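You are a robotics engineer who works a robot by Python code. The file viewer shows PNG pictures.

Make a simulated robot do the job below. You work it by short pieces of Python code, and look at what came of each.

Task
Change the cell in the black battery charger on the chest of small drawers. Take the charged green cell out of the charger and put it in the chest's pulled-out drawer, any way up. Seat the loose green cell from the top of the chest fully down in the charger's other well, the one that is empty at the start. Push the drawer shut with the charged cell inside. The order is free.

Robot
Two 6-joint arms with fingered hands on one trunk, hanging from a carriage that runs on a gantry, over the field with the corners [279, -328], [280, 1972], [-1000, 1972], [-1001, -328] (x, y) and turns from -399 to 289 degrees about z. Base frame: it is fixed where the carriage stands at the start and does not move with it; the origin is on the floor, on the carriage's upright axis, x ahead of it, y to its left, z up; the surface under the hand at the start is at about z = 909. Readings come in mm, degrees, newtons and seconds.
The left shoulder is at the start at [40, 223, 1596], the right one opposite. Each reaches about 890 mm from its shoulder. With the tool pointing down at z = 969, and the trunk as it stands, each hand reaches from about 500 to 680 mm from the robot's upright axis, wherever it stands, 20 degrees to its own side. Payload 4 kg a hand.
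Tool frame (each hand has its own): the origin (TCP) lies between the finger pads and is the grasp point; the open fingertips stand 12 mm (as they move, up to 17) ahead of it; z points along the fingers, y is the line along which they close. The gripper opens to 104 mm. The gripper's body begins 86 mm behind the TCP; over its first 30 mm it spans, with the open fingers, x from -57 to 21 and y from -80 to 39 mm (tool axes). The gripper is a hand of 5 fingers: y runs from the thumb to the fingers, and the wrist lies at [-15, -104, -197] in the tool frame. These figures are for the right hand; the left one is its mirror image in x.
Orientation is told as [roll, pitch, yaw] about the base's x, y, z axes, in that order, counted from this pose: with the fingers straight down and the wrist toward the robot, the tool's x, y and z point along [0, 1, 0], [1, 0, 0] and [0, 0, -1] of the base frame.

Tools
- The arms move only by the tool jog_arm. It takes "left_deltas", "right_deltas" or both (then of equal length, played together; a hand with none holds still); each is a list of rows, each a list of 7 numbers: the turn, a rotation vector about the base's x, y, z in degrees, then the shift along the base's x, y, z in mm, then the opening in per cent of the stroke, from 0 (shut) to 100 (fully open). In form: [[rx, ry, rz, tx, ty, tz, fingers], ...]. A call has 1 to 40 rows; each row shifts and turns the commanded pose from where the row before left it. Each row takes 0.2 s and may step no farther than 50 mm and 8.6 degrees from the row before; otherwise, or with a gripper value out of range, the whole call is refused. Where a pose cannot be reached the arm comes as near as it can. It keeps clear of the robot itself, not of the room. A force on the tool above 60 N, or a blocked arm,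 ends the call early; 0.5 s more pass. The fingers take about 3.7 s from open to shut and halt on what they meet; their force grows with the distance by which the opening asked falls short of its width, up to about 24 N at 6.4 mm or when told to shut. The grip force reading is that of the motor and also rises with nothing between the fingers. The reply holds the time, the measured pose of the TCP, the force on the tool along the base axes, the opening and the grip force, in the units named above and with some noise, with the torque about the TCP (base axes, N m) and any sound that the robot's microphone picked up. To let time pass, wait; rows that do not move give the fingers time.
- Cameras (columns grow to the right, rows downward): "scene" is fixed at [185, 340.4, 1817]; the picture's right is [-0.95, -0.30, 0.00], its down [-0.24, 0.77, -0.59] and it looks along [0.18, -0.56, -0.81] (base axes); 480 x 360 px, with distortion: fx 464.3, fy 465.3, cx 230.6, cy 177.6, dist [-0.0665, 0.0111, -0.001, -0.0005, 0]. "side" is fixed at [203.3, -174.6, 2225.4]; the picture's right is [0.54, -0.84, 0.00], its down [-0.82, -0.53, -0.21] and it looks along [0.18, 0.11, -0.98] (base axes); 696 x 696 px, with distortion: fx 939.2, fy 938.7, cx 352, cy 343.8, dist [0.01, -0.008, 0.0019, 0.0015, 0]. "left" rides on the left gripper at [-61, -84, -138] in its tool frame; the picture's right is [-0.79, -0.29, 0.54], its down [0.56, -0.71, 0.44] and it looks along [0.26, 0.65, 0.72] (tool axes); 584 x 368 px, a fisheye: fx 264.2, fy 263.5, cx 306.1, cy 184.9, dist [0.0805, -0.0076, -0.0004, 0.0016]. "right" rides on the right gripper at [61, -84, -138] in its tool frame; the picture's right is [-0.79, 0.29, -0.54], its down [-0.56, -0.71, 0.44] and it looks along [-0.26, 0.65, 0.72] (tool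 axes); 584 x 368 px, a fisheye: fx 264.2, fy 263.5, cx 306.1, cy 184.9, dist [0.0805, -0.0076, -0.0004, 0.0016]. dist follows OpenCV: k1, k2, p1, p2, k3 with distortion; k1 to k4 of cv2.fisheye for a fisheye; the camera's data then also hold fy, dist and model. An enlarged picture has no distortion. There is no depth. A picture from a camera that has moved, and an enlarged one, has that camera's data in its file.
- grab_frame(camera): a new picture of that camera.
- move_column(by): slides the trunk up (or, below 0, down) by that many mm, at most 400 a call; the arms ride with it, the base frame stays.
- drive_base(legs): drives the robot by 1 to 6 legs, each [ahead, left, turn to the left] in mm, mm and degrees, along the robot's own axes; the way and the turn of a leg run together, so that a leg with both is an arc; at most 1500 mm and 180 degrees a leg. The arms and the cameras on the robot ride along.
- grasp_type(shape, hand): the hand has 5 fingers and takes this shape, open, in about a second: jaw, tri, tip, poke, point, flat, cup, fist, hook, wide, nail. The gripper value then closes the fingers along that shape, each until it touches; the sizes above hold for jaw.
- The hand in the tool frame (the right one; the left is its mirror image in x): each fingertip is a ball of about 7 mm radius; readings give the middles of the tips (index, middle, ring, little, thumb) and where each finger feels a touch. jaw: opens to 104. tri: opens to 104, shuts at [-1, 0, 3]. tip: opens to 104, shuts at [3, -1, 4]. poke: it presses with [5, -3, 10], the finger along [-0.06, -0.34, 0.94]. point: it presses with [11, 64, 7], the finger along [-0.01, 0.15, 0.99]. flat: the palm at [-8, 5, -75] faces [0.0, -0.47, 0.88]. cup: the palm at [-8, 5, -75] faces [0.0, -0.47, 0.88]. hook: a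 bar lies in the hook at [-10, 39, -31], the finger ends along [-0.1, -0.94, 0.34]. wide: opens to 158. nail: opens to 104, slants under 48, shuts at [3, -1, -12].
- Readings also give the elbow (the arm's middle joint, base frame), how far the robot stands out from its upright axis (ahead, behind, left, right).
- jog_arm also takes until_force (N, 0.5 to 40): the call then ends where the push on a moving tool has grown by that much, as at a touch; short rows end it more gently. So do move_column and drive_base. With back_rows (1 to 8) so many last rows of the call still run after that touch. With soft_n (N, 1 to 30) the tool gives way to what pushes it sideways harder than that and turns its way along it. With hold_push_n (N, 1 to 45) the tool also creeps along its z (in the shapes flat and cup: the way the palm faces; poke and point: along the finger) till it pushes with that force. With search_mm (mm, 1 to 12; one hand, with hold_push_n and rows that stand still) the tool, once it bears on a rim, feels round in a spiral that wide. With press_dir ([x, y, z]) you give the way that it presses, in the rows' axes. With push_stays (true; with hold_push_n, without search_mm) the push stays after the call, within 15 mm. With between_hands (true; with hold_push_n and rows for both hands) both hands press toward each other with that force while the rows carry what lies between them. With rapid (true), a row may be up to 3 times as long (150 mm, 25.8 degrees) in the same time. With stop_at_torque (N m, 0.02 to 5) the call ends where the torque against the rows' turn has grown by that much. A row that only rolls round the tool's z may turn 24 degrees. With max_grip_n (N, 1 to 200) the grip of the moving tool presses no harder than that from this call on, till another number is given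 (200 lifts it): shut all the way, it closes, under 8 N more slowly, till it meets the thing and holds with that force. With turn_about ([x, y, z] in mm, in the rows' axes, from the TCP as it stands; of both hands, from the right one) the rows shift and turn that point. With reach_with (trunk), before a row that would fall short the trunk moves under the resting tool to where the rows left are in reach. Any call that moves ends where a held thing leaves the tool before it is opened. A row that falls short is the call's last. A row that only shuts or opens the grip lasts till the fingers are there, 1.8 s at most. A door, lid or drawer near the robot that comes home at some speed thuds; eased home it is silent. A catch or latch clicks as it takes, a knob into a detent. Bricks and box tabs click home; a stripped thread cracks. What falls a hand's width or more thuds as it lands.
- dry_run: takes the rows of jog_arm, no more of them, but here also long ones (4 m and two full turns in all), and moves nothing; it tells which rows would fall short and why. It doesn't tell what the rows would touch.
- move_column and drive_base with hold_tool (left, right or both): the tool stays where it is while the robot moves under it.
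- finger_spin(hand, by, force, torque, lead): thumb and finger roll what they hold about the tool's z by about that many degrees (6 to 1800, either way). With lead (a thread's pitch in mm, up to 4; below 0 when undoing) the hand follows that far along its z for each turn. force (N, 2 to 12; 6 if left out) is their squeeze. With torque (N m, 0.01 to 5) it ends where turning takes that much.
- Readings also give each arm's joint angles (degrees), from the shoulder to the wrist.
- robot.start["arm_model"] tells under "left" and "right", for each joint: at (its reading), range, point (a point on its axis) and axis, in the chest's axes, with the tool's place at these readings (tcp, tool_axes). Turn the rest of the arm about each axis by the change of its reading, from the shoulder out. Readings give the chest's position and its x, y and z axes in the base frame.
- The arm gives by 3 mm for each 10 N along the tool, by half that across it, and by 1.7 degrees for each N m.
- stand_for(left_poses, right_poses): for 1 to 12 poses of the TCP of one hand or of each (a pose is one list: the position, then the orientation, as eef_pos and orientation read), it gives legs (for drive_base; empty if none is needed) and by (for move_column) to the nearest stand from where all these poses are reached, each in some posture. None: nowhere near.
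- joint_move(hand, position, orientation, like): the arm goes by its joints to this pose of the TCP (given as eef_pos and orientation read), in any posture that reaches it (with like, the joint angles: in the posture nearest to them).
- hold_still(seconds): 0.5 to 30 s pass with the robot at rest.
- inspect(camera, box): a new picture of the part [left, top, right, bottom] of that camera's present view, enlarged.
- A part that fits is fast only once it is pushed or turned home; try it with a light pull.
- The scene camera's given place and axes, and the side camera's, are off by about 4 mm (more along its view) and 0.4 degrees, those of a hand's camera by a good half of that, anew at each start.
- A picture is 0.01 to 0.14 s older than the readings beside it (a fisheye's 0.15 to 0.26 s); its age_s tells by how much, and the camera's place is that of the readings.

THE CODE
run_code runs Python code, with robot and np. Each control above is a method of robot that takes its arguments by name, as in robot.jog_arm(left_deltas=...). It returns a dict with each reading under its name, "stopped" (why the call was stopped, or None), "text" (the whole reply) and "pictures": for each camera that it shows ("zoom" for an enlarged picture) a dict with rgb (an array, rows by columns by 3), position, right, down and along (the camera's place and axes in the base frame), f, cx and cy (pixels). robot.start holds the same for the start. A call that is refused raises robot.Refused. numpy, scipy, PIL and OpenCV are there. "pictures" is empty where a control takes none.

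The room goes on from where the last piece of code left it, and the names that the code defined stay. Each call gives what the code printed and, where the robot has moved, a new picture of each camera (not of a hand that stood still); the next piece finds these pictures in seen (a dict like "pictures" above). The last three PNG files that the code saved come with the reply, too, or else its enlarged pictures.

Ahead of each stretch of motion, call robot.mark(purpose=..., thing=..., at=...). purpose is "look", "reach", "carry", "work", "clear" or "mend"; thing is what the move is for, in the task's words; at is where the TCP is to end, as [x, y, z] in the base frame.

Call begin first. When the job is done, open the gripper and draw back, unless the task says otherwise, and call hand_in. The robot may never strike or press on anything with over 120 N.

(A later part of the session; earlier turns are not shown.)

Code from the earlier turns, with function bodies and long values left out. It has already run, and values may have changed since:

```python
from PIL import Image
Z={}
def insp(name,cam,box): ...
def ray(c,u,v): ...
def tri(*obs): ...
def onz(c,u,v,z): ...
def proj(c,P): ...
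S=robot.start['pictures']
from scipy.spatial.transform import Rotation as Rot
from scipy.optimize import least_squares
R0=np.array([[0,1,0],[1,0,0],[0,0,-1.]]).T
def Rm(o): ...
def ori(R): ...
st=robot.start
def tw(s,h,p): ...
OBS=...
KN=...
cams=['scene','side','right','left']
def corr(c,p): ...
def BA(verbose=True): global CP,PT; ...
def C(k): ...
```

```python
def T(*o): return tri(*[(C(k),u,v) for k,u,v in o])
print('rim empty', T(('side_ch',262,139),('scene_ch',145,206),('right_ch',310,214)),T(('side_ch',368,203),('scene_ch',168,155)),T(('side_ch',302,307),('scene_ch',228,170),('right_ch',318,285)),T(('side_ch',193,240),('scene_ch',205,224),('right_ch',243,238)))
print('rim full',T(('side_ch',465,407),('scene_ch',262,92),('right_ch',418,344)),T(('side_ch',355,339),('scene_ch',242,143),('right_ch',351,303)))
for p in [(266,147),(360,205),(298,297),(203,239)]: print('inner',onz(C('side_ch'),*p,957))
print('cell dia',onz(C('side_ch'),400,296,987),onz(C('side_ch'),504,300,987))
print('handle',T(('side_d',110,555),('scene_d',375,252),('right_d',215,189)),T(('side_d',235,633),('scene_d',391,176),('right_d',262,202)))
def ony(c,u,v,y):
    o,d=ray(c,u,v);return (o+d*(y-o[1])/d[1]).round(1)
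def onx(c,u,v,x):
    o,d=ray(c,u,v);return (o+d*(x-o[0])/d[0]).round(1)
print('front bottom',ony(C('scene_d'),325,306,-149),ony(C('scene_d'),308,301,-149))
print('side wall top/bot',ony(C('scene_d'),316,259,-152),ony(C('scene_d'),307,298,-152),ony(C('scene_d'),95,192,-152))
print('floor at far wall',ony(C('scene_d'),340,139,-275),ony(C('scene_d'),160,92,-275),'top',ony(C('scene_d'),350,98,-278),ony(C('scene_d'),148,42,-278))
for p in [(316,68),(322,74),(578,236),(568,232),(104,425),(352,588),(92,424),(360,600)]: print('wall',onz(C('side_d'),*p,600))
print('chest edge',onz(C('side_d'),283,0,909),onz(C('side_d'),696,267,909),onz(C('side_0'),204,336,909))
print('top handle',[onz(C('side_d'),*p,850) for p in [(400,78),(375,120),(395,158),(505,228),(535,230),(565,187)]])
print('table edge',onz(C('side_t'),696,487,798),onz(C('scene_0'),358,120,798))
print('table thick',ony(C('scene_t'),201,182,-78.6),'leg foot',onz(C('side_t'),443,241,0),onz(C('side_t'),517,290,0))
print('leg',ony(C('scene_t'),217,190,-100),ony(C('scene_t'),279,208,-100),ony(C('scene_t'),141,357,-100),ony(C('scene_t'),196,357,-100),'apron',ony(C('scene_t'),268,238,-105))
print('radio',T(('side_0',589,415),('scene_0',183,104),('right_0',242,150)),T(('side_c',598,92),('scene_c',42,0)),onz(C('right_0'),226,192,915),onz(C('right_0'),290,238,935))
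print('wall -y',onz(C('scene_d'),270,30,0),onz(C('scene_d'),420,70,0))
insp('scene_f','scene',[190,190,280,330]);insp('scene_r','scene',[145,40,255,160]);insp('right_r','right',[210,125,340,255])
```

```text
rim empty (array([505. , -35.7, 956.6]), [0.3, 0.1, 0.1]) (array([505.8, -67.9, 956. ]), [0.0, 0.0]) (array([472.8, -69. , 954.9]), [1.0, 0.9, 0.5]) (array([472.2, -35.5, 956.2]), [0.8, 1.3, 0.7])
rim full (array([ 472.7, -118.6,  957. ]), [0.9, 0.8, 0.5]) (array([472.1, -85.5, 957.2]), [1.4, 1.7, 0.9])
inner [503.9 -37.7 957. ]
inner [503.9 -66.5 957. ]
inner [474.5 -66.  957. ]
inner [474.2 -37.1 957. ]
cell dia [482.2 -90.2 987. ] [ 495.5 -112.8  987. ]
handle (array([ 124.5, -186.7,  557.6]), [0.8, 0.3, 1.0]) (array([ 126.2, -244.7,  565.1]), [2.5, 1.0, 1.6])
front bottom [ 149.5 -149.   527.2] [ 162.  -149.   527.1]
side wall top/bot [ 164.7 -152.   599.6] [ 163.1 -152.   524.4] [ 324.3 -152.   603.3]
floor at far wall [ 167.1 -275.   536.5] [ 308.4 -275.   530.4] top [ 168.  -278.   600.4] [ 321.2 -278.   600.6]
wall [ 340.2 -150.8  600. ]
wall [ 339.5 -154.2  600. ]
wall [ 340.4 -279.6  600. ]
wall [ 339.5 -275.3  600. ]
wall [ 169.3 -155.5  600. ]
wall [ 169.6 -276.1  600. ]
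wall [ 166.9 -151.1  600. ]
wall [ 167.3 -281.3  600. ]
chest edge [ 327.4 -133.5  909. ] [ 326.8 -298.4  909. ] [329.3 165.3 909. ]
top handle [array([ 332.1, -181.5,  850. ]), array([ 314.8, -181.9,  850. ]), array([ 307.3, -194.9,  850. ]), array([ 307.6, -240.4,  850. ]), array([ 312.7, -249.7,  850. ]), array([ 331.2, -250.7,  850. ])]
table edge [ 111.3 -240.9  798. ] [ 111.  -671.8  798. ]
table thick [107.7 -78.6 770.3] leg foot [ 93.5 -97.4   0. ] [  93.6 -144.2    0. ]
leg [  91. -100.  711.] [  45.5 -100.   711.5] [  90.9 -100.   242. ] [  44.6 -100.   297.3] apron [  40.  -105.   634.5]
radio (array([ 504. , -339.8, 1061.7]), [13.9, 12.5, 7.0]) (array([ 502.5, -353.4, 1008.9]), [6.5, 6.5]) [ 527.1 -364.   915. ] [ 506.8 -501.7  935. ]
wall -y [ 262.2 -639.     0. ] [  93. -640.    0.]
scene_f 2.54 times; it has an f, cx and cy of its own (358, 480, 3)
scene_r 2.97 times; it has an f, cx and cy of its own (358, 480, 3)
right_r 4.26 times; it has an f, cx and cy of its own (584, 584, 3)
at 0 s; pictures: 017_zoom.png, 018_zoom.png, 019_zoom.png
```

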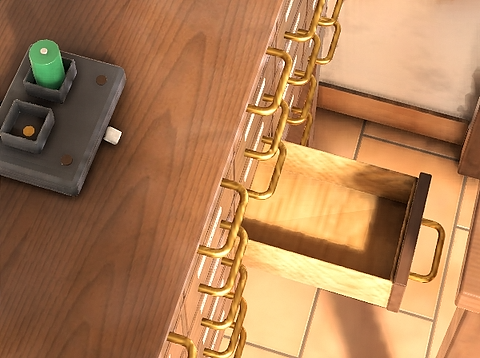

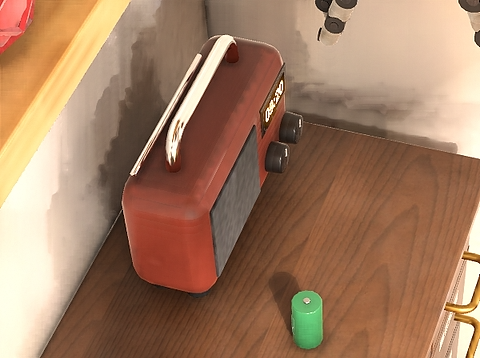

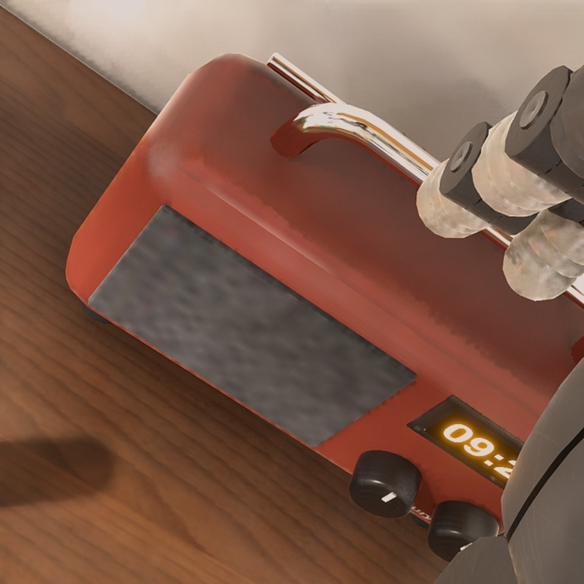

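```python
AM=st['arm_model']
def FK(h,q):
    m=AM[h];R=np.eye(3);t=np.zeros(3);pts=[]
    for i in range(7):
        p=np.array(m['point'][i]);ax=np.array(m['axis'][i]);pts.append(R@p+t)
        if i==2: continue
        Ri=Rot.from_rotvec(ax/np.linalg.norm(ax)*np.radians(q[i]-m['at'][i])).as_matrix()
        t=t+R@(p-Ri@p);R=R@Ri
    return R@np.array(m['tcp'])+t,R@np.array(m['tool_axes']).T,np.array(pts)
def chestT(b): return np.array([b[0],b[1],b[3]],float),Rot.from_euler('z',b[2],degrees=True).as_matrix()
IDX=[0,1,3,4,5,6]
def IK(h,P,R,b,q0=None):
    c,Rc=chestT(b);Pl=Rc.T@(np.array(P,float)-c);Rl=Rc.T@R
    rg=np.array(AM[h]['range'])[IDX]
    q0=np.array(AM[h]['at'] if q0 is None else q0,float)
    def f(x):
        q=np.zeros(7);q[IDX]=x;p,r,_=FK(h,q)
        return np.r_[p-Pl,200*Rot.from_matrix(r@Rl.T).as_rotvec()]
    s=least_squares(f,np.clip(q0[IDX],rg[:,0]+.1,rg[:,1]-.1),bounds=(rg[:,0],rg[:,1]))
    q=np.zeros(7);q[IDX]=s.x
    pts=FK(h,q)[2]@Rc.T+c
    return q,np.linalg.norm(s.fun),pts
np.set_printoptions(suppress=True,precision=1,linewidth=200)
def show(h,P,o,b,q0=None):
    q,e,pts=IK(h,P,Rm(o),b,q0);print(P,o,b,'q',q,'err %.1f'%e,'elb',pts[3],'wr',pts[5]);return q
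b0=[0,0,0,1595]
for y in (0,15,30): q=show('right',[427.6,-346.3,947],[0,0,y],b0)
for by in (0,100,200,300):
  for y in (15,):
    q=show('right',[489,-51.5,1020],[0,0,y],[0,by,0,1595],q)
    q=show('right',[489,-51.5,977],[0,0,y],[0,by,0,1595],q)
for b in ([0,0,0,1300],[0,150,0,1300],[0,300,0,1300],[0,300,0,1340],[40,300,0,1340],[40,200,0,1360]):
    q=show('right',[240,-215,570],[0,0,-70],b,[0,20,0,50,0,-30,0])
print(robot.stand_for(right_poses=[[427.6,-346.3,947,0,0,15],[489,-51.5,1020,0,0,15],[489,-51.5,977,0,0,15]])['text'])
print(robot.stand_for(right_poses=[[240,-215,570,0,0,-70]])['text'])
```

```text
[427.6, -346.3, 947] [0, 0, 0] [0, 0, 0, 1595] q [ -5.9  10.3   0.   80.7  12.3 -37.9  -2.7] err 0.0 elb [  35.3 -284.4 1255.1] wr [ 323.1 -361.4 1144.2]
[427.6, -346.3, 947] [0, 0, 15] [0, 0, 0, 1595] q [ -4.6  14.3   0.   80.9  30.2 -42.  -25.6] err 0.0 elb [  43.6 -308.2 1260.3] wr [ 330.5 -387.9 1144.2]
[427.6, -346.3, 947] [0, 0, 30] [0, 0, 0, 1595] q [ -1.8  17.8   0.   78.7  44.6 -48.5 -46.1] err 0.0 elb [  60.1 -328.2 1266.6] wr [ 344.6 -411.5 1144.2]
[489, -51.5, 1020] [0, 0, 15] [0, 0, 0, 1595] q [  4.4 -23.    0.   79.4 -10.  -49.3 -16.8] err 17.1 elb [  94.3  -88.5 1281.5] wr [ 400.6 -115.8 1210.8]
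[489, -51.5, 977] [0, 0, 15] [0, 0, 0, 1595] q [  5.1 -23.    0.   69.3 -16.4 -39.5 -11. ] err 2.8 elb [  98.1  -88.5 1282.2] wr [ 393.3  -96.7 1173. ]
[489, -51.5, 1020] [0, 0, 15] [0, 100, 0, 1595] q [  2.2 -13.6   0.   87.1  -2.9 -53.7 -17.9] err 0.0 elb [  83.   -42.3 1261.9] wr [ 392.   -93.1 1217.2]
[489, -51.5, 977] [0, 0, 15] [0, 100, 0, 1595] q [  3.5 -12.    0.   77.7  -1.7 -45.5 -17.3] err 0.0 elb [  90.5  -51.3 1260.9] wr [ 392.   -93.1 1174.2]
[489, -51.5, 1020] [0, 0, 15] [0, 200, 0, 1595] q [  2.    1.3   0.   89.3  12.2 -55.8 -18.3] err 0.0 elb [  82.3  -30.7 1252.3] wr [ 392.   -93.1 1217.2]
[489, -51.5, 977] [0, 0, 15] [0, 200, 0, 1595] q [  3.4   1.2   0.   80.   13.5 -48.  -20.5] err 0.0 elb [  90.5  -30.1 1253.4] wr [ 392.   -93.1 1174.2]
[489, -51.5, 1020] [0, 0, 15] [0, 300, 0, 1595] q [  2.6  15.9   0.   86.   27.9 -53.5 -20.2] err 0.0 elb [  85.5  -17.5 1265.9] wr [ 392.   -93.1 1217.2]
[489, -51.5, 977] [0, 0, 15] [0, 300, 0, 1595] q [  4.8  14.2   0.   76.3  29.4 -46.9 -25.3] err 0.0 elb [  97.8   -7.6 1265.1] wr [ 391.9  -93.1 1174.2]
[240, -215, 570] [0, 0, -70] [0, 0, 0, 1300] q [-19.1 -15.    0.   61.7 -71.6 -49.7 116.4] err 0.0 elb [ -39.9 -134.2  975.9] wr [ 190.2 -122.1  767.3]
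[240, -215, 570] [0, 0, -70] [0, 150, 0, 1300] q [-19.6   1.2   0.   66.1 -50.8 -45.3 107.1] err 0.0 elb [-46.8 -80.2 965.7] wr [ 190.2 -122.1  767.3]
[240, -215, 570] [0, 0, -70] [0, 300, 0, 1300] q [-16.1  17.1   0.   57.  -34.5 -35.7 103.8] err 0.0 elb [-22.2 -24.4 975.7] wr [ 190.2 -122.1  767.3]
[240, -215, 570] [0, 0, -70] [0, 300, 0, 1340] q [ -8.4  16.    0.   37.6 -49.3 -26.1 118.3] err 0.0 elb [  21.7  -18.  1008.4] wr [ 190.2 -122.1  767.3]
[240, -215, 570] [0, 0, -70] [40, 300, 0, 1340] q [-14.5  16.7   0.   41.9 -50.8 -25.6 121.9] err 0.0 elb [  26.8  -21.7 1013.3] wr [ 190.2 -122.1  767.3]
[240, -215, 570] [0, 0, -70] [40, 200, 0, 1360] q [-15.    7.4   0.   43.1 -62.9 -31.8 128.5] err 0.0 elb [  20.9  -67.  1022.5] wr [ 190.2 -122.1  767.3]
legs: [[0.0, 0.0, 30.0]]
by: 0.0
legs: [[75.0, 75.0, 0.0]]
by: -300.0
at 0 s; pictures: scene, side
```

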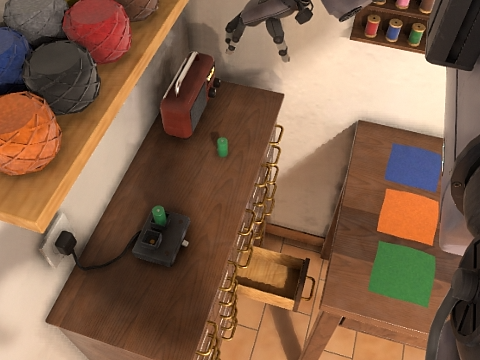

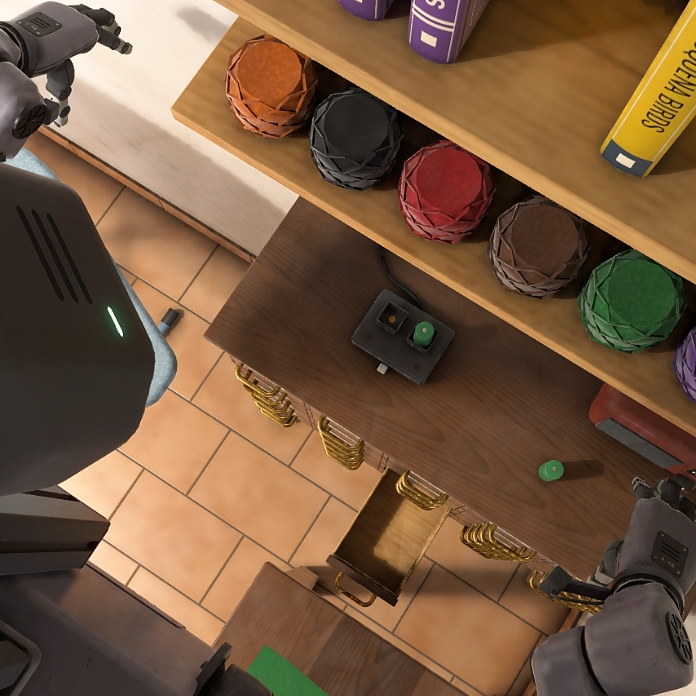

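```python
def tool(s,h,P): return (Rm(s[h+'_orientation']).T@(np.array(P)-np.array(s[h+'_eef_pos']))).round(1)
c=C('scene_h')
for n,p,y in [('idx mcp',(135,85),-401),('idx pip',(103,159),-401),('idx dip',(88,192),-401),('th base',(250,85),-408),('th mcp',(270,160),-405),('th ip',(288,211),-405),('cam',(373,65),-347),('mid pip',(76,120),-418),('mid dip',(73,163),-418),('palm bottom',(175,107),-400)]:
    print(n,tool(st,'right',ony(c,*p,y)))
insp('side_arm','side',[480,480,696,696])
from PIL import ImageDraw
W=np.array([-15,-104,-197.]);AX=np.array([0,.602,.799])
def seg(a,b,r,n): return [(np.array(a,float)*(1-t)+np.array(b,float)*t,r) for t in np.linspace(0,1,n)]
BODY=[(W,48),(W+28*AX,44),(W+58*AX,42),(np.array([64,-95,-150.]),19),(np.array([35,-85,-155.]),12)]
for x in (2,-17,-36):
    BODY+=seg([x,-45,-122],[x,-10,-108],24,3)+seg([x,5,-98],[x,22,-84],20,2)
def overlay(c,sph,fn):
    im=Image.fromarray(c['rgb']).copy();d=ImageDraw.Draw(im)
    for P,r in sph:
        u,v=proj(c,P);rr=r*c['f']/((P-c['position'])@c['along'])
        d.ellipse([u-rr,v-rr,u+rr,v+rr],outline=(0,255,255))
    im.save(fn)
sph=[(tw(st,'right',p),r) for p,r in BODY]
pts=FK('right',st['right_joint angles'])[2]+np.array(st['chest position'])
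sph+=seg(pts[5],pts[4],50,4)
overlay(C('side_arm'),sph,'o1.png');overlay(C('scene_h'),sph,'o2.png')
insp('scene_arm','scene',[220,0,420,150]);overlay(C('scene_arm'),sph,'o3.png')
```

```text
idx mcp [ 10.9  29.8 -78.6]
idx pip [ 10.9  46.1 -30.7]
idx dip [10.9 54.3 -7.7]
th base [  3.8 -26.5 -85.7]
th mcp [  6.7 -40.4 -46.8]
th ip [  6.7 -52.4 -17.7]
cam [  64.6  -92.4 -151.2]
mid pip [ -6.1  66.2 -38.3]
mid dip [ -6.1  68.  -10.6]
palm bottom [ 11.8   8.7 -71.1]
side_arm 3.23 times; it has an f, cx and cy of its own (696, 696, 3)
scene_arm 2.34 times; it has an f, cx and cy of its own (358, 480, 3)
at 0 s; pictures: o1.png, o2.png, o3.png
```

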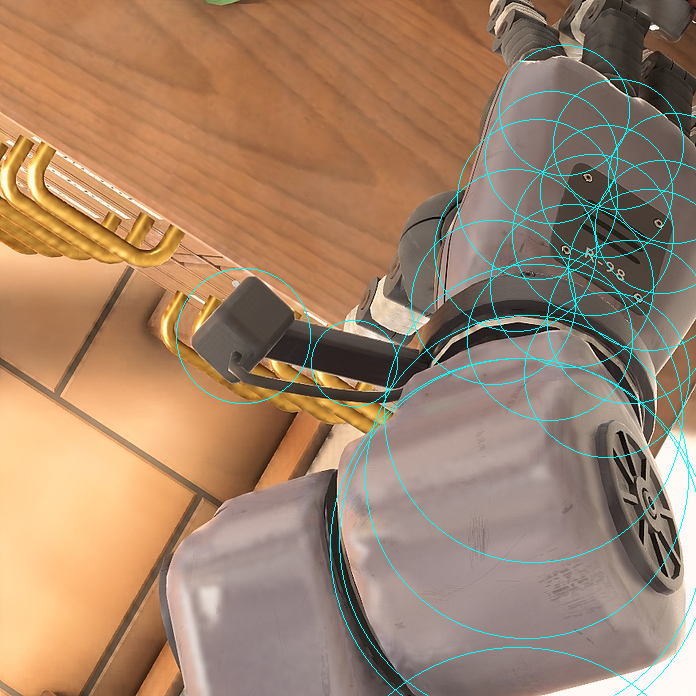

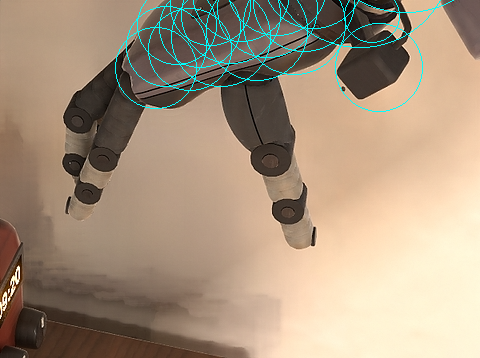

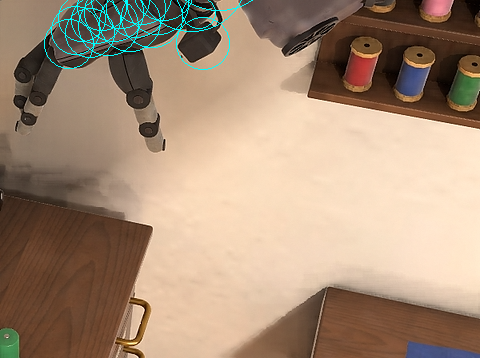

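```python
def FK2(h,q):
    m=AM[h];R=np.eye(3);t=np.zeros(3);pts=[];axs=[]
    for i in range(7):
        p=np.array(m['point'][i]);ax=np.array(m['axis'][i]);pts.append(R@p+t);axs.append(R@ax)
        if i==2: continue
        Ri=Rot.from_rotvec(ax/np.linalg.norm(ax)*np.radians(q[i]-m['at'][i])).as_matrix()
        t=t+R@(p-Ri@p);R=R@Ri
    return np.array(pts),np.array(axs)
pts,axs=FK2('right',st['right_joint angles']);pts+=np.array(st['chest position'])
def online(c,u,v,p,a):
    o,d=ray(c,u,v);s=np.linalg.lstsq(np.c_[a,-d],o-p,rcond=None)[0];return round(s[0],1),round(np.linalg.norm(p+a*s[0]-o-d*s[1]),1)
print(online(C('scene_arm'),305,42,pts[5],axs[5]),online(C('side_arm'),650,505,pts[5],axs[5]))
pl,al=FK2('left',st['left_joint angles']);pl+=np.array(st['chest position'])
print(online(C('side_lh'),140,532,pl[5],al[5]),al[5])
print(np.linalg.norm(pts[5]-pts[4]),axs[4]@(pts[5]-pts[4]),np.linalg.norm(np.cross(axs[4],pts[5]-pts[4])),np.linalg.norm(np.cross(axs[4],pts[5]-pts[3])))
insp('side_b','side',[0,150,300,696]);insp('scene_b','scene',[320,0,480,360]);insp('left_b','left',[150,250,584,368])
```

```text
(np.float64(-92.6), np.float64(6.4)) (np.float64(36.5), np.float64(1.4))
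(np.float64(94.1), np.float64(1.5)) [-0.1 -1.  -0.1]
219.15430636882326 210.0123200000002 62.61671078531511 76.25923794655806
side_b 1.28 times; it has an f, cx and cy of its own (696, 696, 3)
scene_b 0.97 times; it has an f, cx and cy of its own (358, 480, 3)
left_b 0.76 times; it has an f, cx and cy of its own (584, 584, 3)
at 0 s; pictures: 025_zoom.png, 026_zoom.png, 027_zoom.png
```

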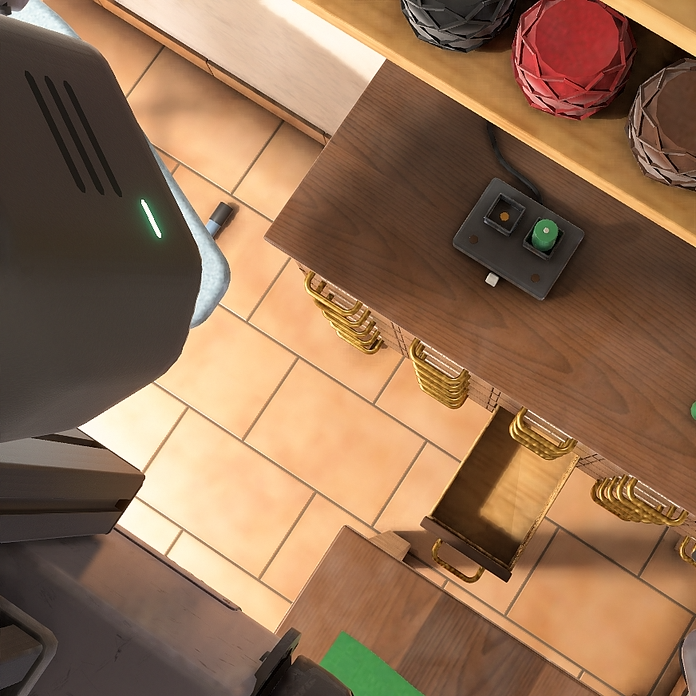

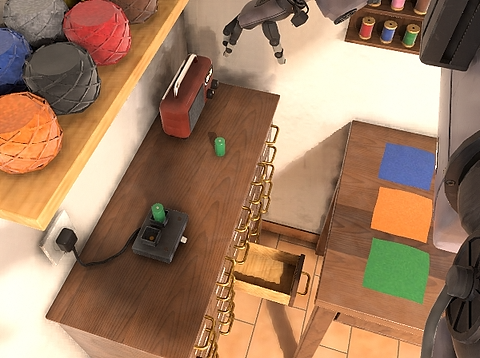

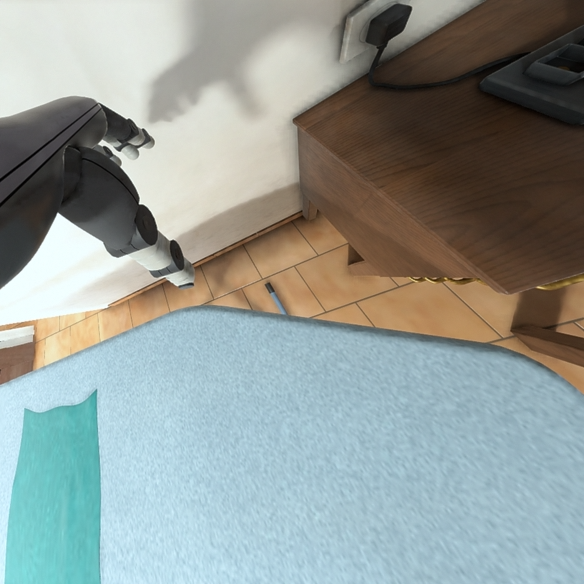

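```python
for z in (800,850,880,900,950):
    print(z,'side',[onz(C('side_0'),*p,z)[:2] for p in [(25,150),(50,172),(120,268),(170,345),(176,370),(160,402)]])
    print('   left',[onz(C('left_b'),*p,z)[:2] for p in [(0,384),(175,312),(205,306),(350,324),(500,344),(545,365),(583,392)]])
insp('left_b2','left',[0,220,300,368]);insp('left_b3','left',[300,280,584,368]);insp('right_b','right',[150,250,584,368])
```

```text
800 side [array([437.7, 615. ]), array([429., 558.]), array([358.7, 368. ]), array([299.5, 229.8]), array([272.2, 199.3]), array([218.1, 191.4])]
   left [array([ 439.7, 1300.9]), array([429.8, 611.6]), array([418.5, 535.9]), array([326.2, 311.6]), array([270.1, 178.9]), array([247.4, 161.9]), array([225.1, 156.6])]
850 side [array([429.4, 587.3]), array([421. , 532.3]), array([353.2, 349. ]), array([296.1, 215.6]), array([269.8, 186.2]), array([217.6, 178.5])]
   left [array([ 436.4, 1208.5]), array([427.4, 584.5]), array([417.2, 516. ]), array([333.6, 312.9]), array([282.8, 192.7]), array([262.3, 177.4]), array([242.1, 172.6])]
880 side [array([424.5, 570.7]), array([416.3, 516.8]), array([349.9, 337.6]), array([294. , 207.1]), array([268.3, 178.3]), array([217.2, 170.8])]
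   left [array([ 434.4, 1153. ]), array([425.9, 568.2]), array([416.4, 504. ]), array([338.1, 313.6]), array([290.5, 201. ]), array([271.2, 186.7]), array([252.2, 182.2])]
900 side [array([421.2, 559.6]), array([413.1, 506.5]), array([347.8, 329.9]), array([292.7, 201.4]), array([267.3, 173.1]), array([217. , 165.7])]
   left [array([ 433., 1116.]), array([425. , 557.3]), array([415.8, 496. ]), array([341. , 314.2]), array([295.5, 206.6]), array([277.2, 192.8]), array([259. , 188.5])]
950 side [array([412.9, 531.9]), array([405.1, 480.8]), array([342.3, 310.9]), array([289.3, 187.2]), array([264.8, 160. ]), array([216.4, 152.8])]
   left [array([ 429.7, 1023.6]), array([422.5, 530.2]), array([414.5, 476. ]), array([348.4, 315.4]), array([308.2, 220.4]), array([292. , 208.3]), array([276. , 204.5])]
left_b2 1.04 times; it has an f, cx and cy of its own (584, 584, 3)
left_b3 1.02 times; it has an f, cx and cy of its own (584, 584, 3)
right_b 0.76 times; it has an f, cx and cy of its own (584, 584, 3)
at 0 s; pictures: 028_zoom.png, 029_zoom.png, 030_zoom.png
```

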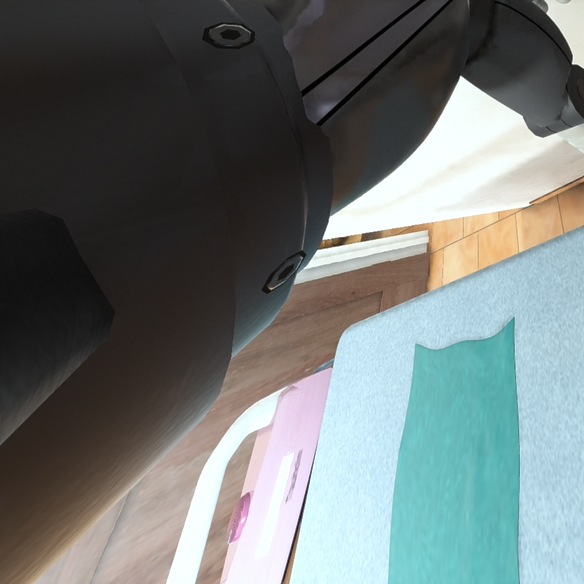

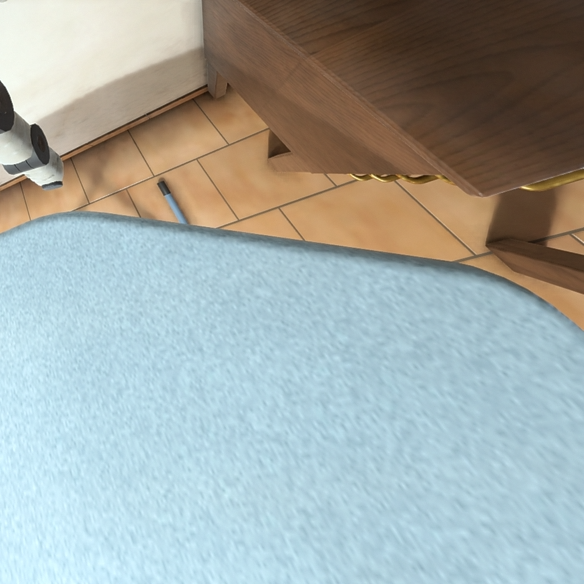

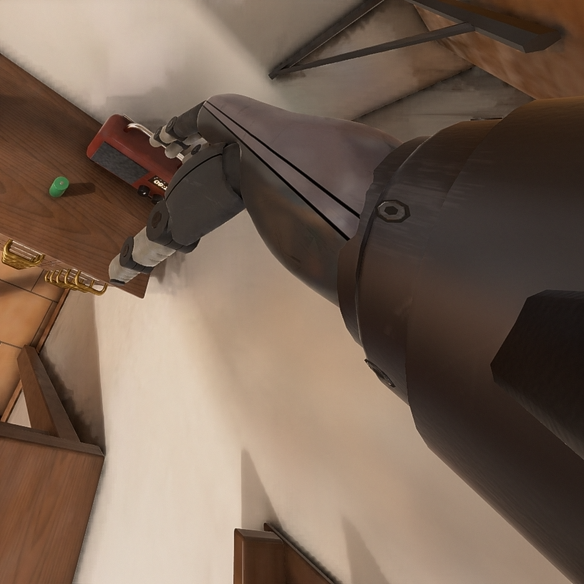

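```python
from scipy.optimize import minimize
def boxes(s=0.):
    B={'ttop':[-600,111,-680,-78,768,802],'apron':[-600,90,-660,-101,630,770],'leg':[44,94,-145,-96,0,770],
       'ctop':[327,640,-620,166,880,910],'cface':[336,640,-610,156,100,890],'board':[40,430,168,1400,870,912],'wall':[-900,900,-900,-648,0,2500],'shelf':[438,640,-650,180,1390,1425]}
    for k in range(-2,3):
        for j in range(-1,4):
            if k==0 and j==0: continue
            y=-216+145*k;z=565+95*j;B[f'h{k}{j}']=[302,340,y-40,y+40,z-16,z+16]
    D={'dfront':[150,169,-284,-148,525,609],'dl':[165,340,-156,-150,524,602],'dr':[165,340,-281,-275,524,602],'dh':[116,150,-255,-177,559,571]}
    for k,v in D.items(): B[k]=[v[0]+s,v[1]+s]+v[2:]
    return list(B),np.array(list(B.values()),float)
def clear(Ps,rs,bx):
    n,B=bx;lo=B[:,0::2];hi=B[:,1::2]
    d=np.maximum(lo[None]-Ps[:,None],Ps[:,None]-hi[None])
    return np.linalg.norm(np.maximum(d,0),axis=2)+np.minimum(d.max(2),0)-rs[:,None]
def rv(a,t):
    K=np.array([[0,-a[2],a[1]],[a[2],0,-a[0]],[-a[1],a[0],0]]);return np.eye(3)+np.sin(t)*K+(1-np.cos(t))*K@K
MM={h:(np.array(AM[h]['point']),np.array([np.array(a)/(np.linalg.norm(a) or 1) for a in AM[h]['axis']]),np.array(AM[h]['at']),np.array(AM[h]['tcp']),np.array(AM[h]['tool_axes']).T) for h in AM}
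def FKf(h,q):
    P,A,at,tcp,TA=MM[h];R=np.eye(3);t=np.zeros(3);pts=np.zeros((7,3));axs=np.zeros((7,3))
    for i in range(7):
        pts[i]=R@P[i]+t;axs[i]=R@A[i]
        if i==2: continue
        Ri=rv(A[i],np.radians(q[i]-at[i]));t=t+R@(P[i]-Ri@P[i]);R=R@Ri
    return R@tcp+t,R@TA,pts,axs
def IKf(h,P,R,b,q0):
    c,Rc=chestT(b);Pl=Rc.T@(np.array(P,float)-c);Rl=Rc.T@R;q=np.array(q0,float);rg=np.array(AM[h]['range'])
    for it in range(25):
        p,r,pts,axs=FKf(h,q);e=np.r_[Pl-p,200*Rot.from_matrix(Rl@r.T).as_rotvec()]
        if np.linalg.norm(e)<.05: break
        J=np.r_[np.cross(axs,p-pts).T,200*axs.T]
        dq=J.T@np.linalg.solve(J@J.T+25*np.eye(6),e);dq*=min(1,.4/np.abs(dq).max())
        q=np.clip(q+np.degrees(dq),rg[:,0],rg[:,1])
    return q,np.linalg.norm(e),pts@Rc.T+c,axs@Rc.T
CURL=[(np.array([x,y,z],float),11) for x in (-10,-28,-47) for y,z in ((28,-55),(24,-30),(0,-23))]+seg([4,-27,-86],[10,-35,-45],17,3)+seg([12,-30,-35],[8,-8,-25],11,2)
SH={'poke':(np.array([5,-1,3.]),seg([11,30,-79],[7,8,-20],9,5)+CURL),
    'point':(np.array([11,63,0.]),seg([11,30,-79],[11,54,-42],10,3)+seg([11,57,-32],[11,60,-22],8.5,2)+CURL)}
def jawsph(w):
    g=w/2+7;t=w/104;o=[]
    for x0,x1,z,k in ((11,6+5*t,4,14),(-8,-10,4,26),(-27,-26-5*t,0,22),(-46,-45-10*t,-12-6*t,16)):
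        pip=np.array([(x0+x1)/2,(30+g)/2+k,-35]);o+=seg([x0,30,-79],pip,10,3)+seg(pip,[x1,g,z],8,4)
    return o+seg([4,-27,-86],[5,-25-15*t,-47],15,3)+seg([5,-25-15*t,-47],[0,-g,3],9.5,4)
def armsph(pts,axs,h='right'):
    Wp=pts[5];a=axs[5]*(-1 if h=='right' else 1);f=axs[4]*np.sign(axs[4]@(pts[5]-pts[3]))
    return seg(Wp+35*a,Wp+62*a,47,2)+seg(Wp+62*a-50*f,Wp+40*a-130*f,44,3)+seg(Wp-40*f,Wp-210*f,52,4)+[(pts[3],80)]
def evalpose(P,R,b,fing,bx,q0,det=False):
    q,e,pts,axs=IKf('right',P,R,b,q0)
    sp=[(P+R@p,r) for p,r in BODY+fing]+armsph(pts,axs)
    Ps=np.array([s[0] for s in sp]);rs=np.array([s[1] for s in sp],float)
    D=clear(Ps,rs,bx)
    if det:
        m=D.min(0);o=np.argsort(m)[:6];return q,e,[(bx[0][j],int(D[:,j].argmin()),int(round(m[j]))) for j in o]
    return q,e,D
qd=np.array([-19.6,1.2,0,66.1,-50.8,-45.3,107.1])
def optpush(shape,s,b,o0,cy=-166,cz=591):
    tip,fing=SH[shape];bx=boxes(s);cp=np.array([150.5-7+s,cy,cz]);bonus=np.array([18 if n[0]=='d' else 0 for n in bx[0]])
    def f(o):
        R=Rm(o);q,e,D=evalpose(cp-R@tip,R,b,fing,bx,qd);m=(D+bonus).min(0)
        return 3*np.log(np.exp(-m/3).sum())+2*e+max(0,abs(q[6])-160)+max(0,25-q[3])+max(0,18-abs(q[5]))
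    r=minimize(f,o0,method='Nelder-Mead',options=dict(initial_simplex=np.array([o0]*4)+np.r_[np.zeros((1,3)),10*np.eye(3)],xatol=.5,fatol=.1,maxfev=150))
    R=Rm(r.x);print(shape,s,b,r.x,*evalpose(cp-R@tip,R,b,fing,bx,qd,True)[::2]);return r.x
import time;t0=time.time()
print(len(BODY))
for b in ([0,150,0,1320],):
  for sh in SH:
    o=[0,0,-100]
    for s in (0,45,90,140,187): o=optpush(sh,s,b,o)
print(time.time()-t0)
for yaw in (-50,-60,-70,-80,-90):
    for x in (235,250,265): print(yaw,x,*evalpose(np.array([x,-212,570.]),Rm([0,0,yaw]),[0,150,0,1320],jawsph(40),boxes(),qd,True)[::2])
```

```text
20
poke 0 [0, 150, 0, 1320] [-35.6  -5.3 -81.5] [-10.3  -8.3   0.   50.9 -54.6 -81.7 100.9] [('dfront', 38, -9), ('dl', 38, -1), ('apron', 33, 15), ('ttop', 45, 16), ('h11', 3, 19), ('leg', 33, 20)]
poke 45 [0, 150, 0, 1320] [  5.5 -21.1 -92.1] [-16.9  -9.2   0.   47.7 -82.3 -67.7 151.9] [('dfront', 38, -3), ('dl', 38, 13), ('leg', 17, 21), ('ttop', 45, 21), ('apron', 17, 25), ('dh', 30, 36)]
poke 90 [0, 150, 0, 1320] [  4.2 -31.7 -74.1] [ -10.8   -6.6    0.    32.2 -103.3  -68.7  160. ] [('dfront', 38, 1), ('dl', 38, 17), ('ttop', 43, 24), ('dh', 30, 32), ('leg', 15, 41), ('apron', 15, 46)]
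poke 140 [0, 150, 0, 1320] [  6.1 -30.9 -73.4] [  -5.    -6.     0.    28.1 -103.6  -66.5  160. ] [('dfront', 24, 1), ('dl', 38, 18), ('ttop', 43, 19), ('h01', 22, 21), ('h11', 3, 22), ('h21', 3, 22)]
poke 187 [0, 150, 0, 1320] [  6.3 -30.8 -62.5] [  -3.    -3.1    0.    27.5 -112.1  -59.2  160. ] [('h11', 7, -8), ('h01', 25, -8), ('ttop', 42, -3), ('cface', 24, -1), ('dfront', 24, 2), ('h10', 36, 18)]
point 0 [0, 150, 0, 1320] [-31.5   7.4 -99. ] [-12.2 -10.4   0.   64.7 -35.6 -88.4 100. ] [('dfront', 24, -8), ('dl', 24, 9), ('leg', 32, 10), ('h12', 3, 12), ('apron', 32, 14), ('h11', 3, 19)]
point 45 [0, 150, 0, 1320] [  19.6   12.9 -124.6] [-21.9 -13.2   0.   70.5 -51.4 -58.9 160. ] [('dfront', 24, 5), ('dl', 24, 23), ('ttop', 44, 28), ('h12', 3, 29), ('leg', 19, 30), ('apron', 19, 34)]
point 90 [0, 150, 0, 1320] [  25.3   18.4 -117.5] [-21.8 -11.9   0.   70.7 -52.9 -49.7 160. ] [('dfront', 24, 8), ('h12', 3, 23), ('ttop', 44, 23), ('dl', 24, 25), ('h11', 36, 32), ('dh', 24, 33)]
point 140 [0, 150, 0, 1320] [ 17.   39.2 -82.2] [-23.5   4.    0.   89.6   7.4 -52.9  91. ] [('dfront', 24, 3), ('ttop', 44, 21), ('h13', 3, 22), ('h03', 3, 22), ('h01', 22, 22), ('h11', 37, 24)]
point 187 [0, 150, 0, 1320] [  31.5   59.  -101.9] [-21.7   7.7   0.   86.1  25.7 -37.7 113.8] [('ttop', 45, 2), ('h01', 21, 3), ('h11', 30, 5), ('cface', 38, 6), ('h03', 3, 12), ('dfront', 24, 12)]
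1.1096084117889404
-50 235 [-21.5   4.6   0.   60.4 -60.7 -28.1 104.8] [('ttop', 57, -46), ('apron', 57, -44), ('leg', 57, -44), ('dr', 43, -7), ('dl', 50, 18), ('h01', 20, 29)]
-50 250 [-19.5   4.4   0.   59.4 -59.3 -28.6 102.9] [('ttop', 57, -45), ('leg', 57, -40), ('apron', 57, -36), ('dr', 43, -7), ('h01', 20, 14), ('dl', 50, 18)]
-50 265 [-17.4   4.2   0.   58.2 -58.1 -29.  101.3] [('ttop', 57, -42), ('leg', 57, -25), ('apron', 57, -21), ('dr', 43, -7), ('h01', 20, -1), ('dl', 50, 18)]
-60 235 [-19.8   2.7   0.   60.2 -57.8 -35.4 108.5] [('ttop', 57, -46), ('leg', 57, -41), ('apron', 57, -36), ('dr', 43, -7), ('dl', 50, 16), ('dfront', 47, 29)]
-60 250 [-17.7   2.6   0.   59.  -56.9 -35.8 107.2] [('ttop', 57, -43), ('leg', 57, -26), ('apron', 57, -21), ('dr', 43, -7), ('dl', 50, 16), ('h01', 20, 17)]
-60 265 [-15.6   2.5   0.   57.6 -56.1 -36.2 106.1] [('ttop', 58, -41), ('leg', 57, -10), ('dr', 43, -7), ('apron', 57, -6), ('h01', 20, 2), ('h12', 3, 16)]
-70 235 [-17.8   1.2   0.   59.5 -54.8 -42.4 112.6] [('ttop', 57, -41), ('leg', 57, -21), ('apron', 57, -15), ('dr', 43, -4), ('dl', 50, 14), ('dfront', 47, 21)]
-70 250 [-15.7   1.1   0.   58.1 -54.3 -42.8 111.7] [('ttop', 58, -41), ('leg', 57, -7), ('dr', 43, -4), ('apron', 58, -2), ('h12', 3, 12), ('dl', 50, 14)]
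-70 265 [-13.5   1.    0.   56.6 -53.8 -43.1 111. ] [('ttop', 58, -31), ('dr', 43, -4), ('leg', 58, 2), ('h12', 3, 2), ('apron', 58, 6), ('h01', 20, 6)]
-80 235 [-15.4  -0.    0.   58.5 -51.7 -49.1 117.2] [('ttop', 58, -40), ('dr', 29, -2), ('leg', 58, -1), ('apron', 58, 3), ('h12', 3, 9), ('dl', 50, 14)]
-80 250 [-13.2  -0.    0.   56.9 -51.3 -49.5 116.6] [('ttop', 58, -28), ('dr', 29, -2), ('h12', 3, 1), ('leg', 58, 6), ('apron', 58, 11), ('dl', 50, 14)]
-80 265 [-11.   -0.1   0.   55.1 -51.  -49.7 116.2] [('ttop', 58, -14), ('dr', 29, -2), ('h12', 3, 0), ('cface', 3, 5), ('h01', 20, 11), ('dl', 50, 14)]
-90 235 [-12.8  -0.8   0.   57.1 -48.1 -55.4 122.1] [('ttop', 58, -24), ('dr', 29, -1), ('h12', 3, 1), ('dfront', 43, 9), ('leg', 58, 12), ('dl', 50, 14)]
-90 250 [-10.6  -0.8   0.   55.2 -47.9 -55.7 121.7] [('ttop', 58, -10), ('dr', 29, -1), ('h12', 3, 1), ('cface', 3, 3), ('dl', 50, 14), ('leg', 58, 22)]
-90 265 [ -8.3  -0.8   0.   53.2 -47.7 -55.9 121.5] [('cface', 3, -12), ('dr', 29, -1), ('h12', 3, 1), ('ttop', 59, 1), ('h01', 7, 11), ('dl', 50, 14)]
at 0 s; pictures: none, as the robot has not moved
```

```python
print('grille',T(('right_r',164,205),('scene_r',209,209),('side_c',598,92)),T(('right_r',88,302),('scene_r',216,277)),T(('right_r',416,375),('scene_r',255,125)))
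print('knob',T(('right_r',377,497),('scene_r',284,160)))
print('rack',T(('right_b',234,530),('scene_0',350,39)),ony(C('right_b'),267,523,-648),ony(C('right_b'),333,583,-648),ony(C('scene_0'),424,52,-600))
def smooth(t): return t*t*(3-2*t)
def path(P0,Ra,way,n=None,vmax=30,wmax=5):
    # way: list of (P,R,grip); spline through waypoints, eased
    from scipy.interpolate import PchipInterpolator
    Ps=np.array([P0[0]]+[w[0] for w in way],float);gs=np.array([P0[1]]+[w[2] for w in way],float)
    Rs=[Ra]+[w[1] for w in way]
    vs=np.array([Rot.from_matrix(R@Ra.T).as_rotvec(degrees=True) for R in Rs])
    d=np.maximum.reduce([np.linalg.norm(np.diff(Ps,axis=0),axis=1)/vmax,np.linalg.norm(np.diff(vs,axis=0),axis=1)/wmax,np.abs(np.diff(gs))/6+.01])
    u=np.r_[0,np.cumsum(d)];n=n or int(np.ceil(u[-1]*1.25))+1
    F=PchipInterpolator(u,np.c_[Ps,vs,gs])
    t=np.linspace(0,1,n+1);X=F(u[-1]*(.45*t+.55*smooth(t)))
    poses=[(x[:3],Rot.from_rotvec(x[3:6],degrees=True).as_matrix()@Ra,x[6]) for x in X]
    return poses
def rows_of(poses):
    return [[float(round(v,3)) for v in list(Rot.from_matrix(b[1]@a[1].T).as_rotvec(degrees=True))+list(b[0]-a[0])+[np.clip(b[2],0,100)]] for a,b in zip(poses,poses[1:])]
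cur=st
def here(h='right'): return np.array(cur[h+'_eef_pos'],float),Rm(cur[h+'_orientation'])
def rep(r,h='right'):
    global cur;cur=r
    print('stopped',r['stopped'],'t',r['time_s'])
    for k in ('eef_pos','orientation','wrist_force','ft_torque','grip_width','finger_force','fingertips','joint angles','elbow'): print(' ',k,r.get(h+'_'+k))
    print(' ',{k:v for k,v in r.items() if k not in st and k!='pictures'},r['chest position'],r['robot x, y, heading'],r['stands out'])
P,R=here()
ps=path((P,100),R,[([412,-356,1090],Rm([0,0,0]),65),([427,-345,1000],Rm([0,0,0]),47)],vmax=25)
q=st['right_joint angles']
for p in ps:
    q,e,pts,axs=IKf('right',p[0],p[1],b0,q);print(p[0],round(p[2]),q,round(e,1),pts[3])
print(robot.dry_run(right_deltas=rows_of(ps))['text'])
```

```text
grille (array([ 501.4, -357.2, 1029.3]), [7.4, 8.7, 11.4]) (array([ 514.2, -365.1,  937.7]), [0.7, 0.7]) (array([ 512.9, -471.4, 1016.6]), [0.2, 0.2])
knob (array([ 498.4, -498.8,  955.1]), [0.1, 0.1])
rack (array([ 189.6, -613.9, 1114.9]), [0.5, 0.5]) [ 196.7 -648.  1119.8] [ 197.2 -648.  1167.2] [  18.6 -600.  1130.3]
[ 365.6 -411.8 1188.4] 100 [-42.6  71.4   0.  127.1  14.8 -41.5  60. ] 0.0 [ -12.2 -549.1 1493.6]
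[ 369.8 -406.2 1183.1] 97 [-33.9  58.6   0.  127.8  21.2 -50.   43.2] 0.0 [ -35.  -516.7 1429.4]
[ 375.5 -398.8 1175.4] 94 [-28.6  49.9   0.  127.2  22.4 -55.6  34.2] 0.0 [ -39.5 -486.2 1385.8]
[ 382.  -390.4 1165. ] 89 [-24.3  42.2   0.  125.7  21.9 -59.7  27.1] 0.0 [ -37.4 -454.3 1350.4]
[ 389.  -381.5 1152.2] 84 [-21.   35.5   0.  123.7  20.4 -62.2  21.4] 0.0 [ -32.  -423.  1322.7]
[ 396.  -372.9 1137.2] 79 [-18.3  29.8   0.  121.   18.5 -63.2  16.7] 0.0 [ -25.3 -394.1 1302.1]
[ 402.6 -365.3 1120.4] 74 [-16.3  25.2   0.  117.9  16.6 -62.9  12.9] 0.0 [ -18.5 -369.3 1287.6]
[ 408.6 -359.1 1102.3] 68 [-14.8  21.5   0.  114.4  15.  -61.5   9.9] 0.0 [ -12.3 -349.2 1277.7]
[ 413.6 -354.7 1083.8] 63 [-13.5  18.8   0.  110.8  13.8 -59.5   7.6] 0.0 [  -6.7 -333.8 1271.2]
[ 417.8 -351.1 1064.3] 59 [-12.4  16.6   0.  106.9  12.8 -56.9   5.7] 0.0 [  -1.3 -321.1 1266.4]
[ 421.3 -348.2 1044.8] 55 [-11.4  14.8   0.  102.9  12.1 -54.2   4. ] 0.0 [   4.1 -310.8 1262.9]
[ 424.  -346.4 1026.7] 52 [-10.4  13.5   0.   99.   11.6 -51.4   2.7] 0.0 [   9.2 -303.1 1260.4]
[ 425.8 -345.4 1011.4] 49 [ -9.6  12.6   0.   95.7  11.4 -49.    1.6] 0.0 [  13.9 -297.9 1258.8]
[ 427. -345. 1000.] 47 [ -8.9  12.    0.   93.1  11.4 -47.1   0.9] 0.0 [  17.5 -294.6 1257.8]
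every row is in reach
right fingertips at the last pose, as now bent (base frame): [[484.0, -333.0, 998.0], [485.0, -354.0, 997.0], [485.0, -375.0, 1001.0], [481.0, -399.0, 1019.0], [367.0, -345.0, 999.0]]
at 0 s; pictures: scene, side
```

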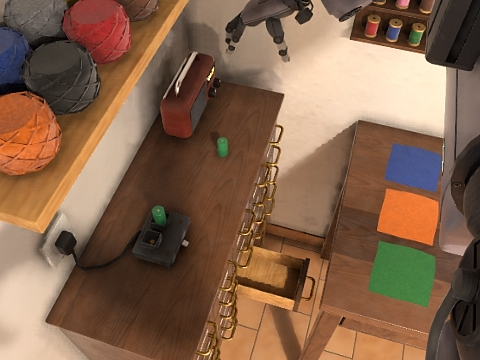

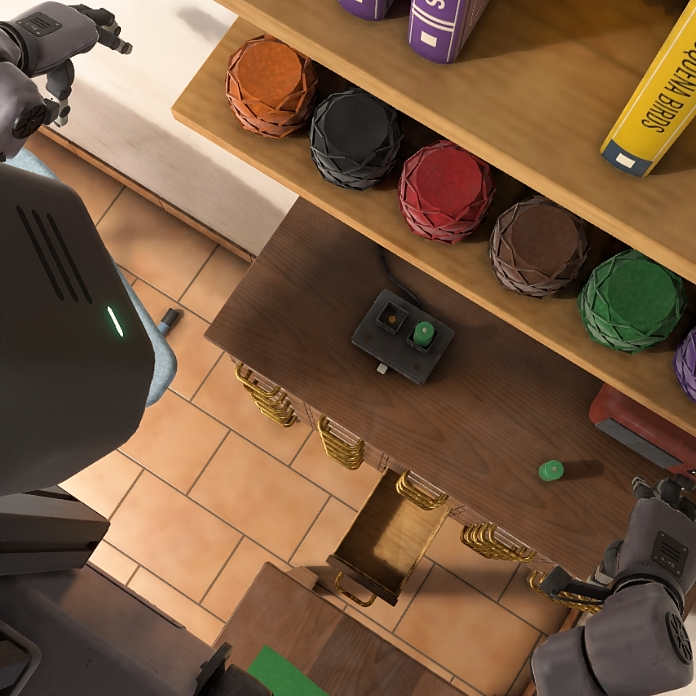

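```python
robot.mark(purpose='reach',thing='loose green cell',at=[427,-345,947])
rep(robot.jog_arm(right_deltas=rows_of(ps)));cmd=ps[-1]
s1=cur
def around(name,cam,P,half):
    c=robot.grab_frame(camera=cam)['pictures'][cam];u,v=proj(c,P);H,Wd=c['rgb'].shape[:2]
    return insp(name,cam,[int(max(0,u-half)),int(max(0,v-half)),int(min(Wd,u+half)),int(min(H,v+half))])
around('right_1c','right',[427,-346,975],60);around('scene_1c','scene',[427,-346,990],35);around('side_1c','side',[400,-346,1000],100)
for k in ('right_1c','scene_1c','side_1c'):
    print(k,proj(C(k),PT['ltop']),[proj(C(k),tw(cur,'right',f)) for f in cur['right_fingertips']])
```

```text
stopped None t 3.1
  eef_pos [426.2, -344.5, 999.2]
  orientation [0.0, -0.1, 0.0]
  wrist_force [0.0, -0.6, 0.5]
  ft_torque [-0.01, -0.01, -0.01]
  grip_width 47.8
  finger_force 0.1
  fingertips [[8.0, 29.3, 3.8], [-10.0, 31.1, 3.1], [-28.8, 32.2, 0.2], [-49.8, 31.9, -12.4], [-0.1, -31.2, 3.0]]
  joint angles [-9.1, 12.0, 0.0, 93.1, 11.4, -47.0, 0.7]
  elbow [18.0, -295.2, 1257.8]
  {"right joints allow a turn about the tool's z of": [170.0, -160.0]} [-0.9, -0.7, 1595.3] [-4.3, 1.5, -0.1] [563.0, 94.0, 450.0, 407.0]
right_1c 4.45 times; it has an f, cx and cy of its own (584, 584, 3)
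scene_1c 5.12 times; it has an f, cx and cy of its own (358, 480, 3)
side_1c 3.48 times; it has an f, cx and cy of its own (696, 696, 3)
right_1c [254.3 295.4] [array([372.2,  58.1]), array([463.7, 107.4]), array([561.4, 155.5]), array([705.3, 198.1]), array([283.3, 438.4])]
scene_1c [256.7 213.4] [array([190.7, 163.4]), array([199.6, 133.6]), array([210.1, 100.3]), array([224.2,  50.3]), array([321.7, 179. ])]
side_1c [378.1 280.2] [array([413.2, 195.5]), array([457.7, 217.3]), array([504.8, 241.3]), array([562.3, 270. ]), array([350.8, 344.1])]
at 3 s; pictures: scene, right, side, 035_zoom.png, 037_zoom.png, 039_zoom.png
```

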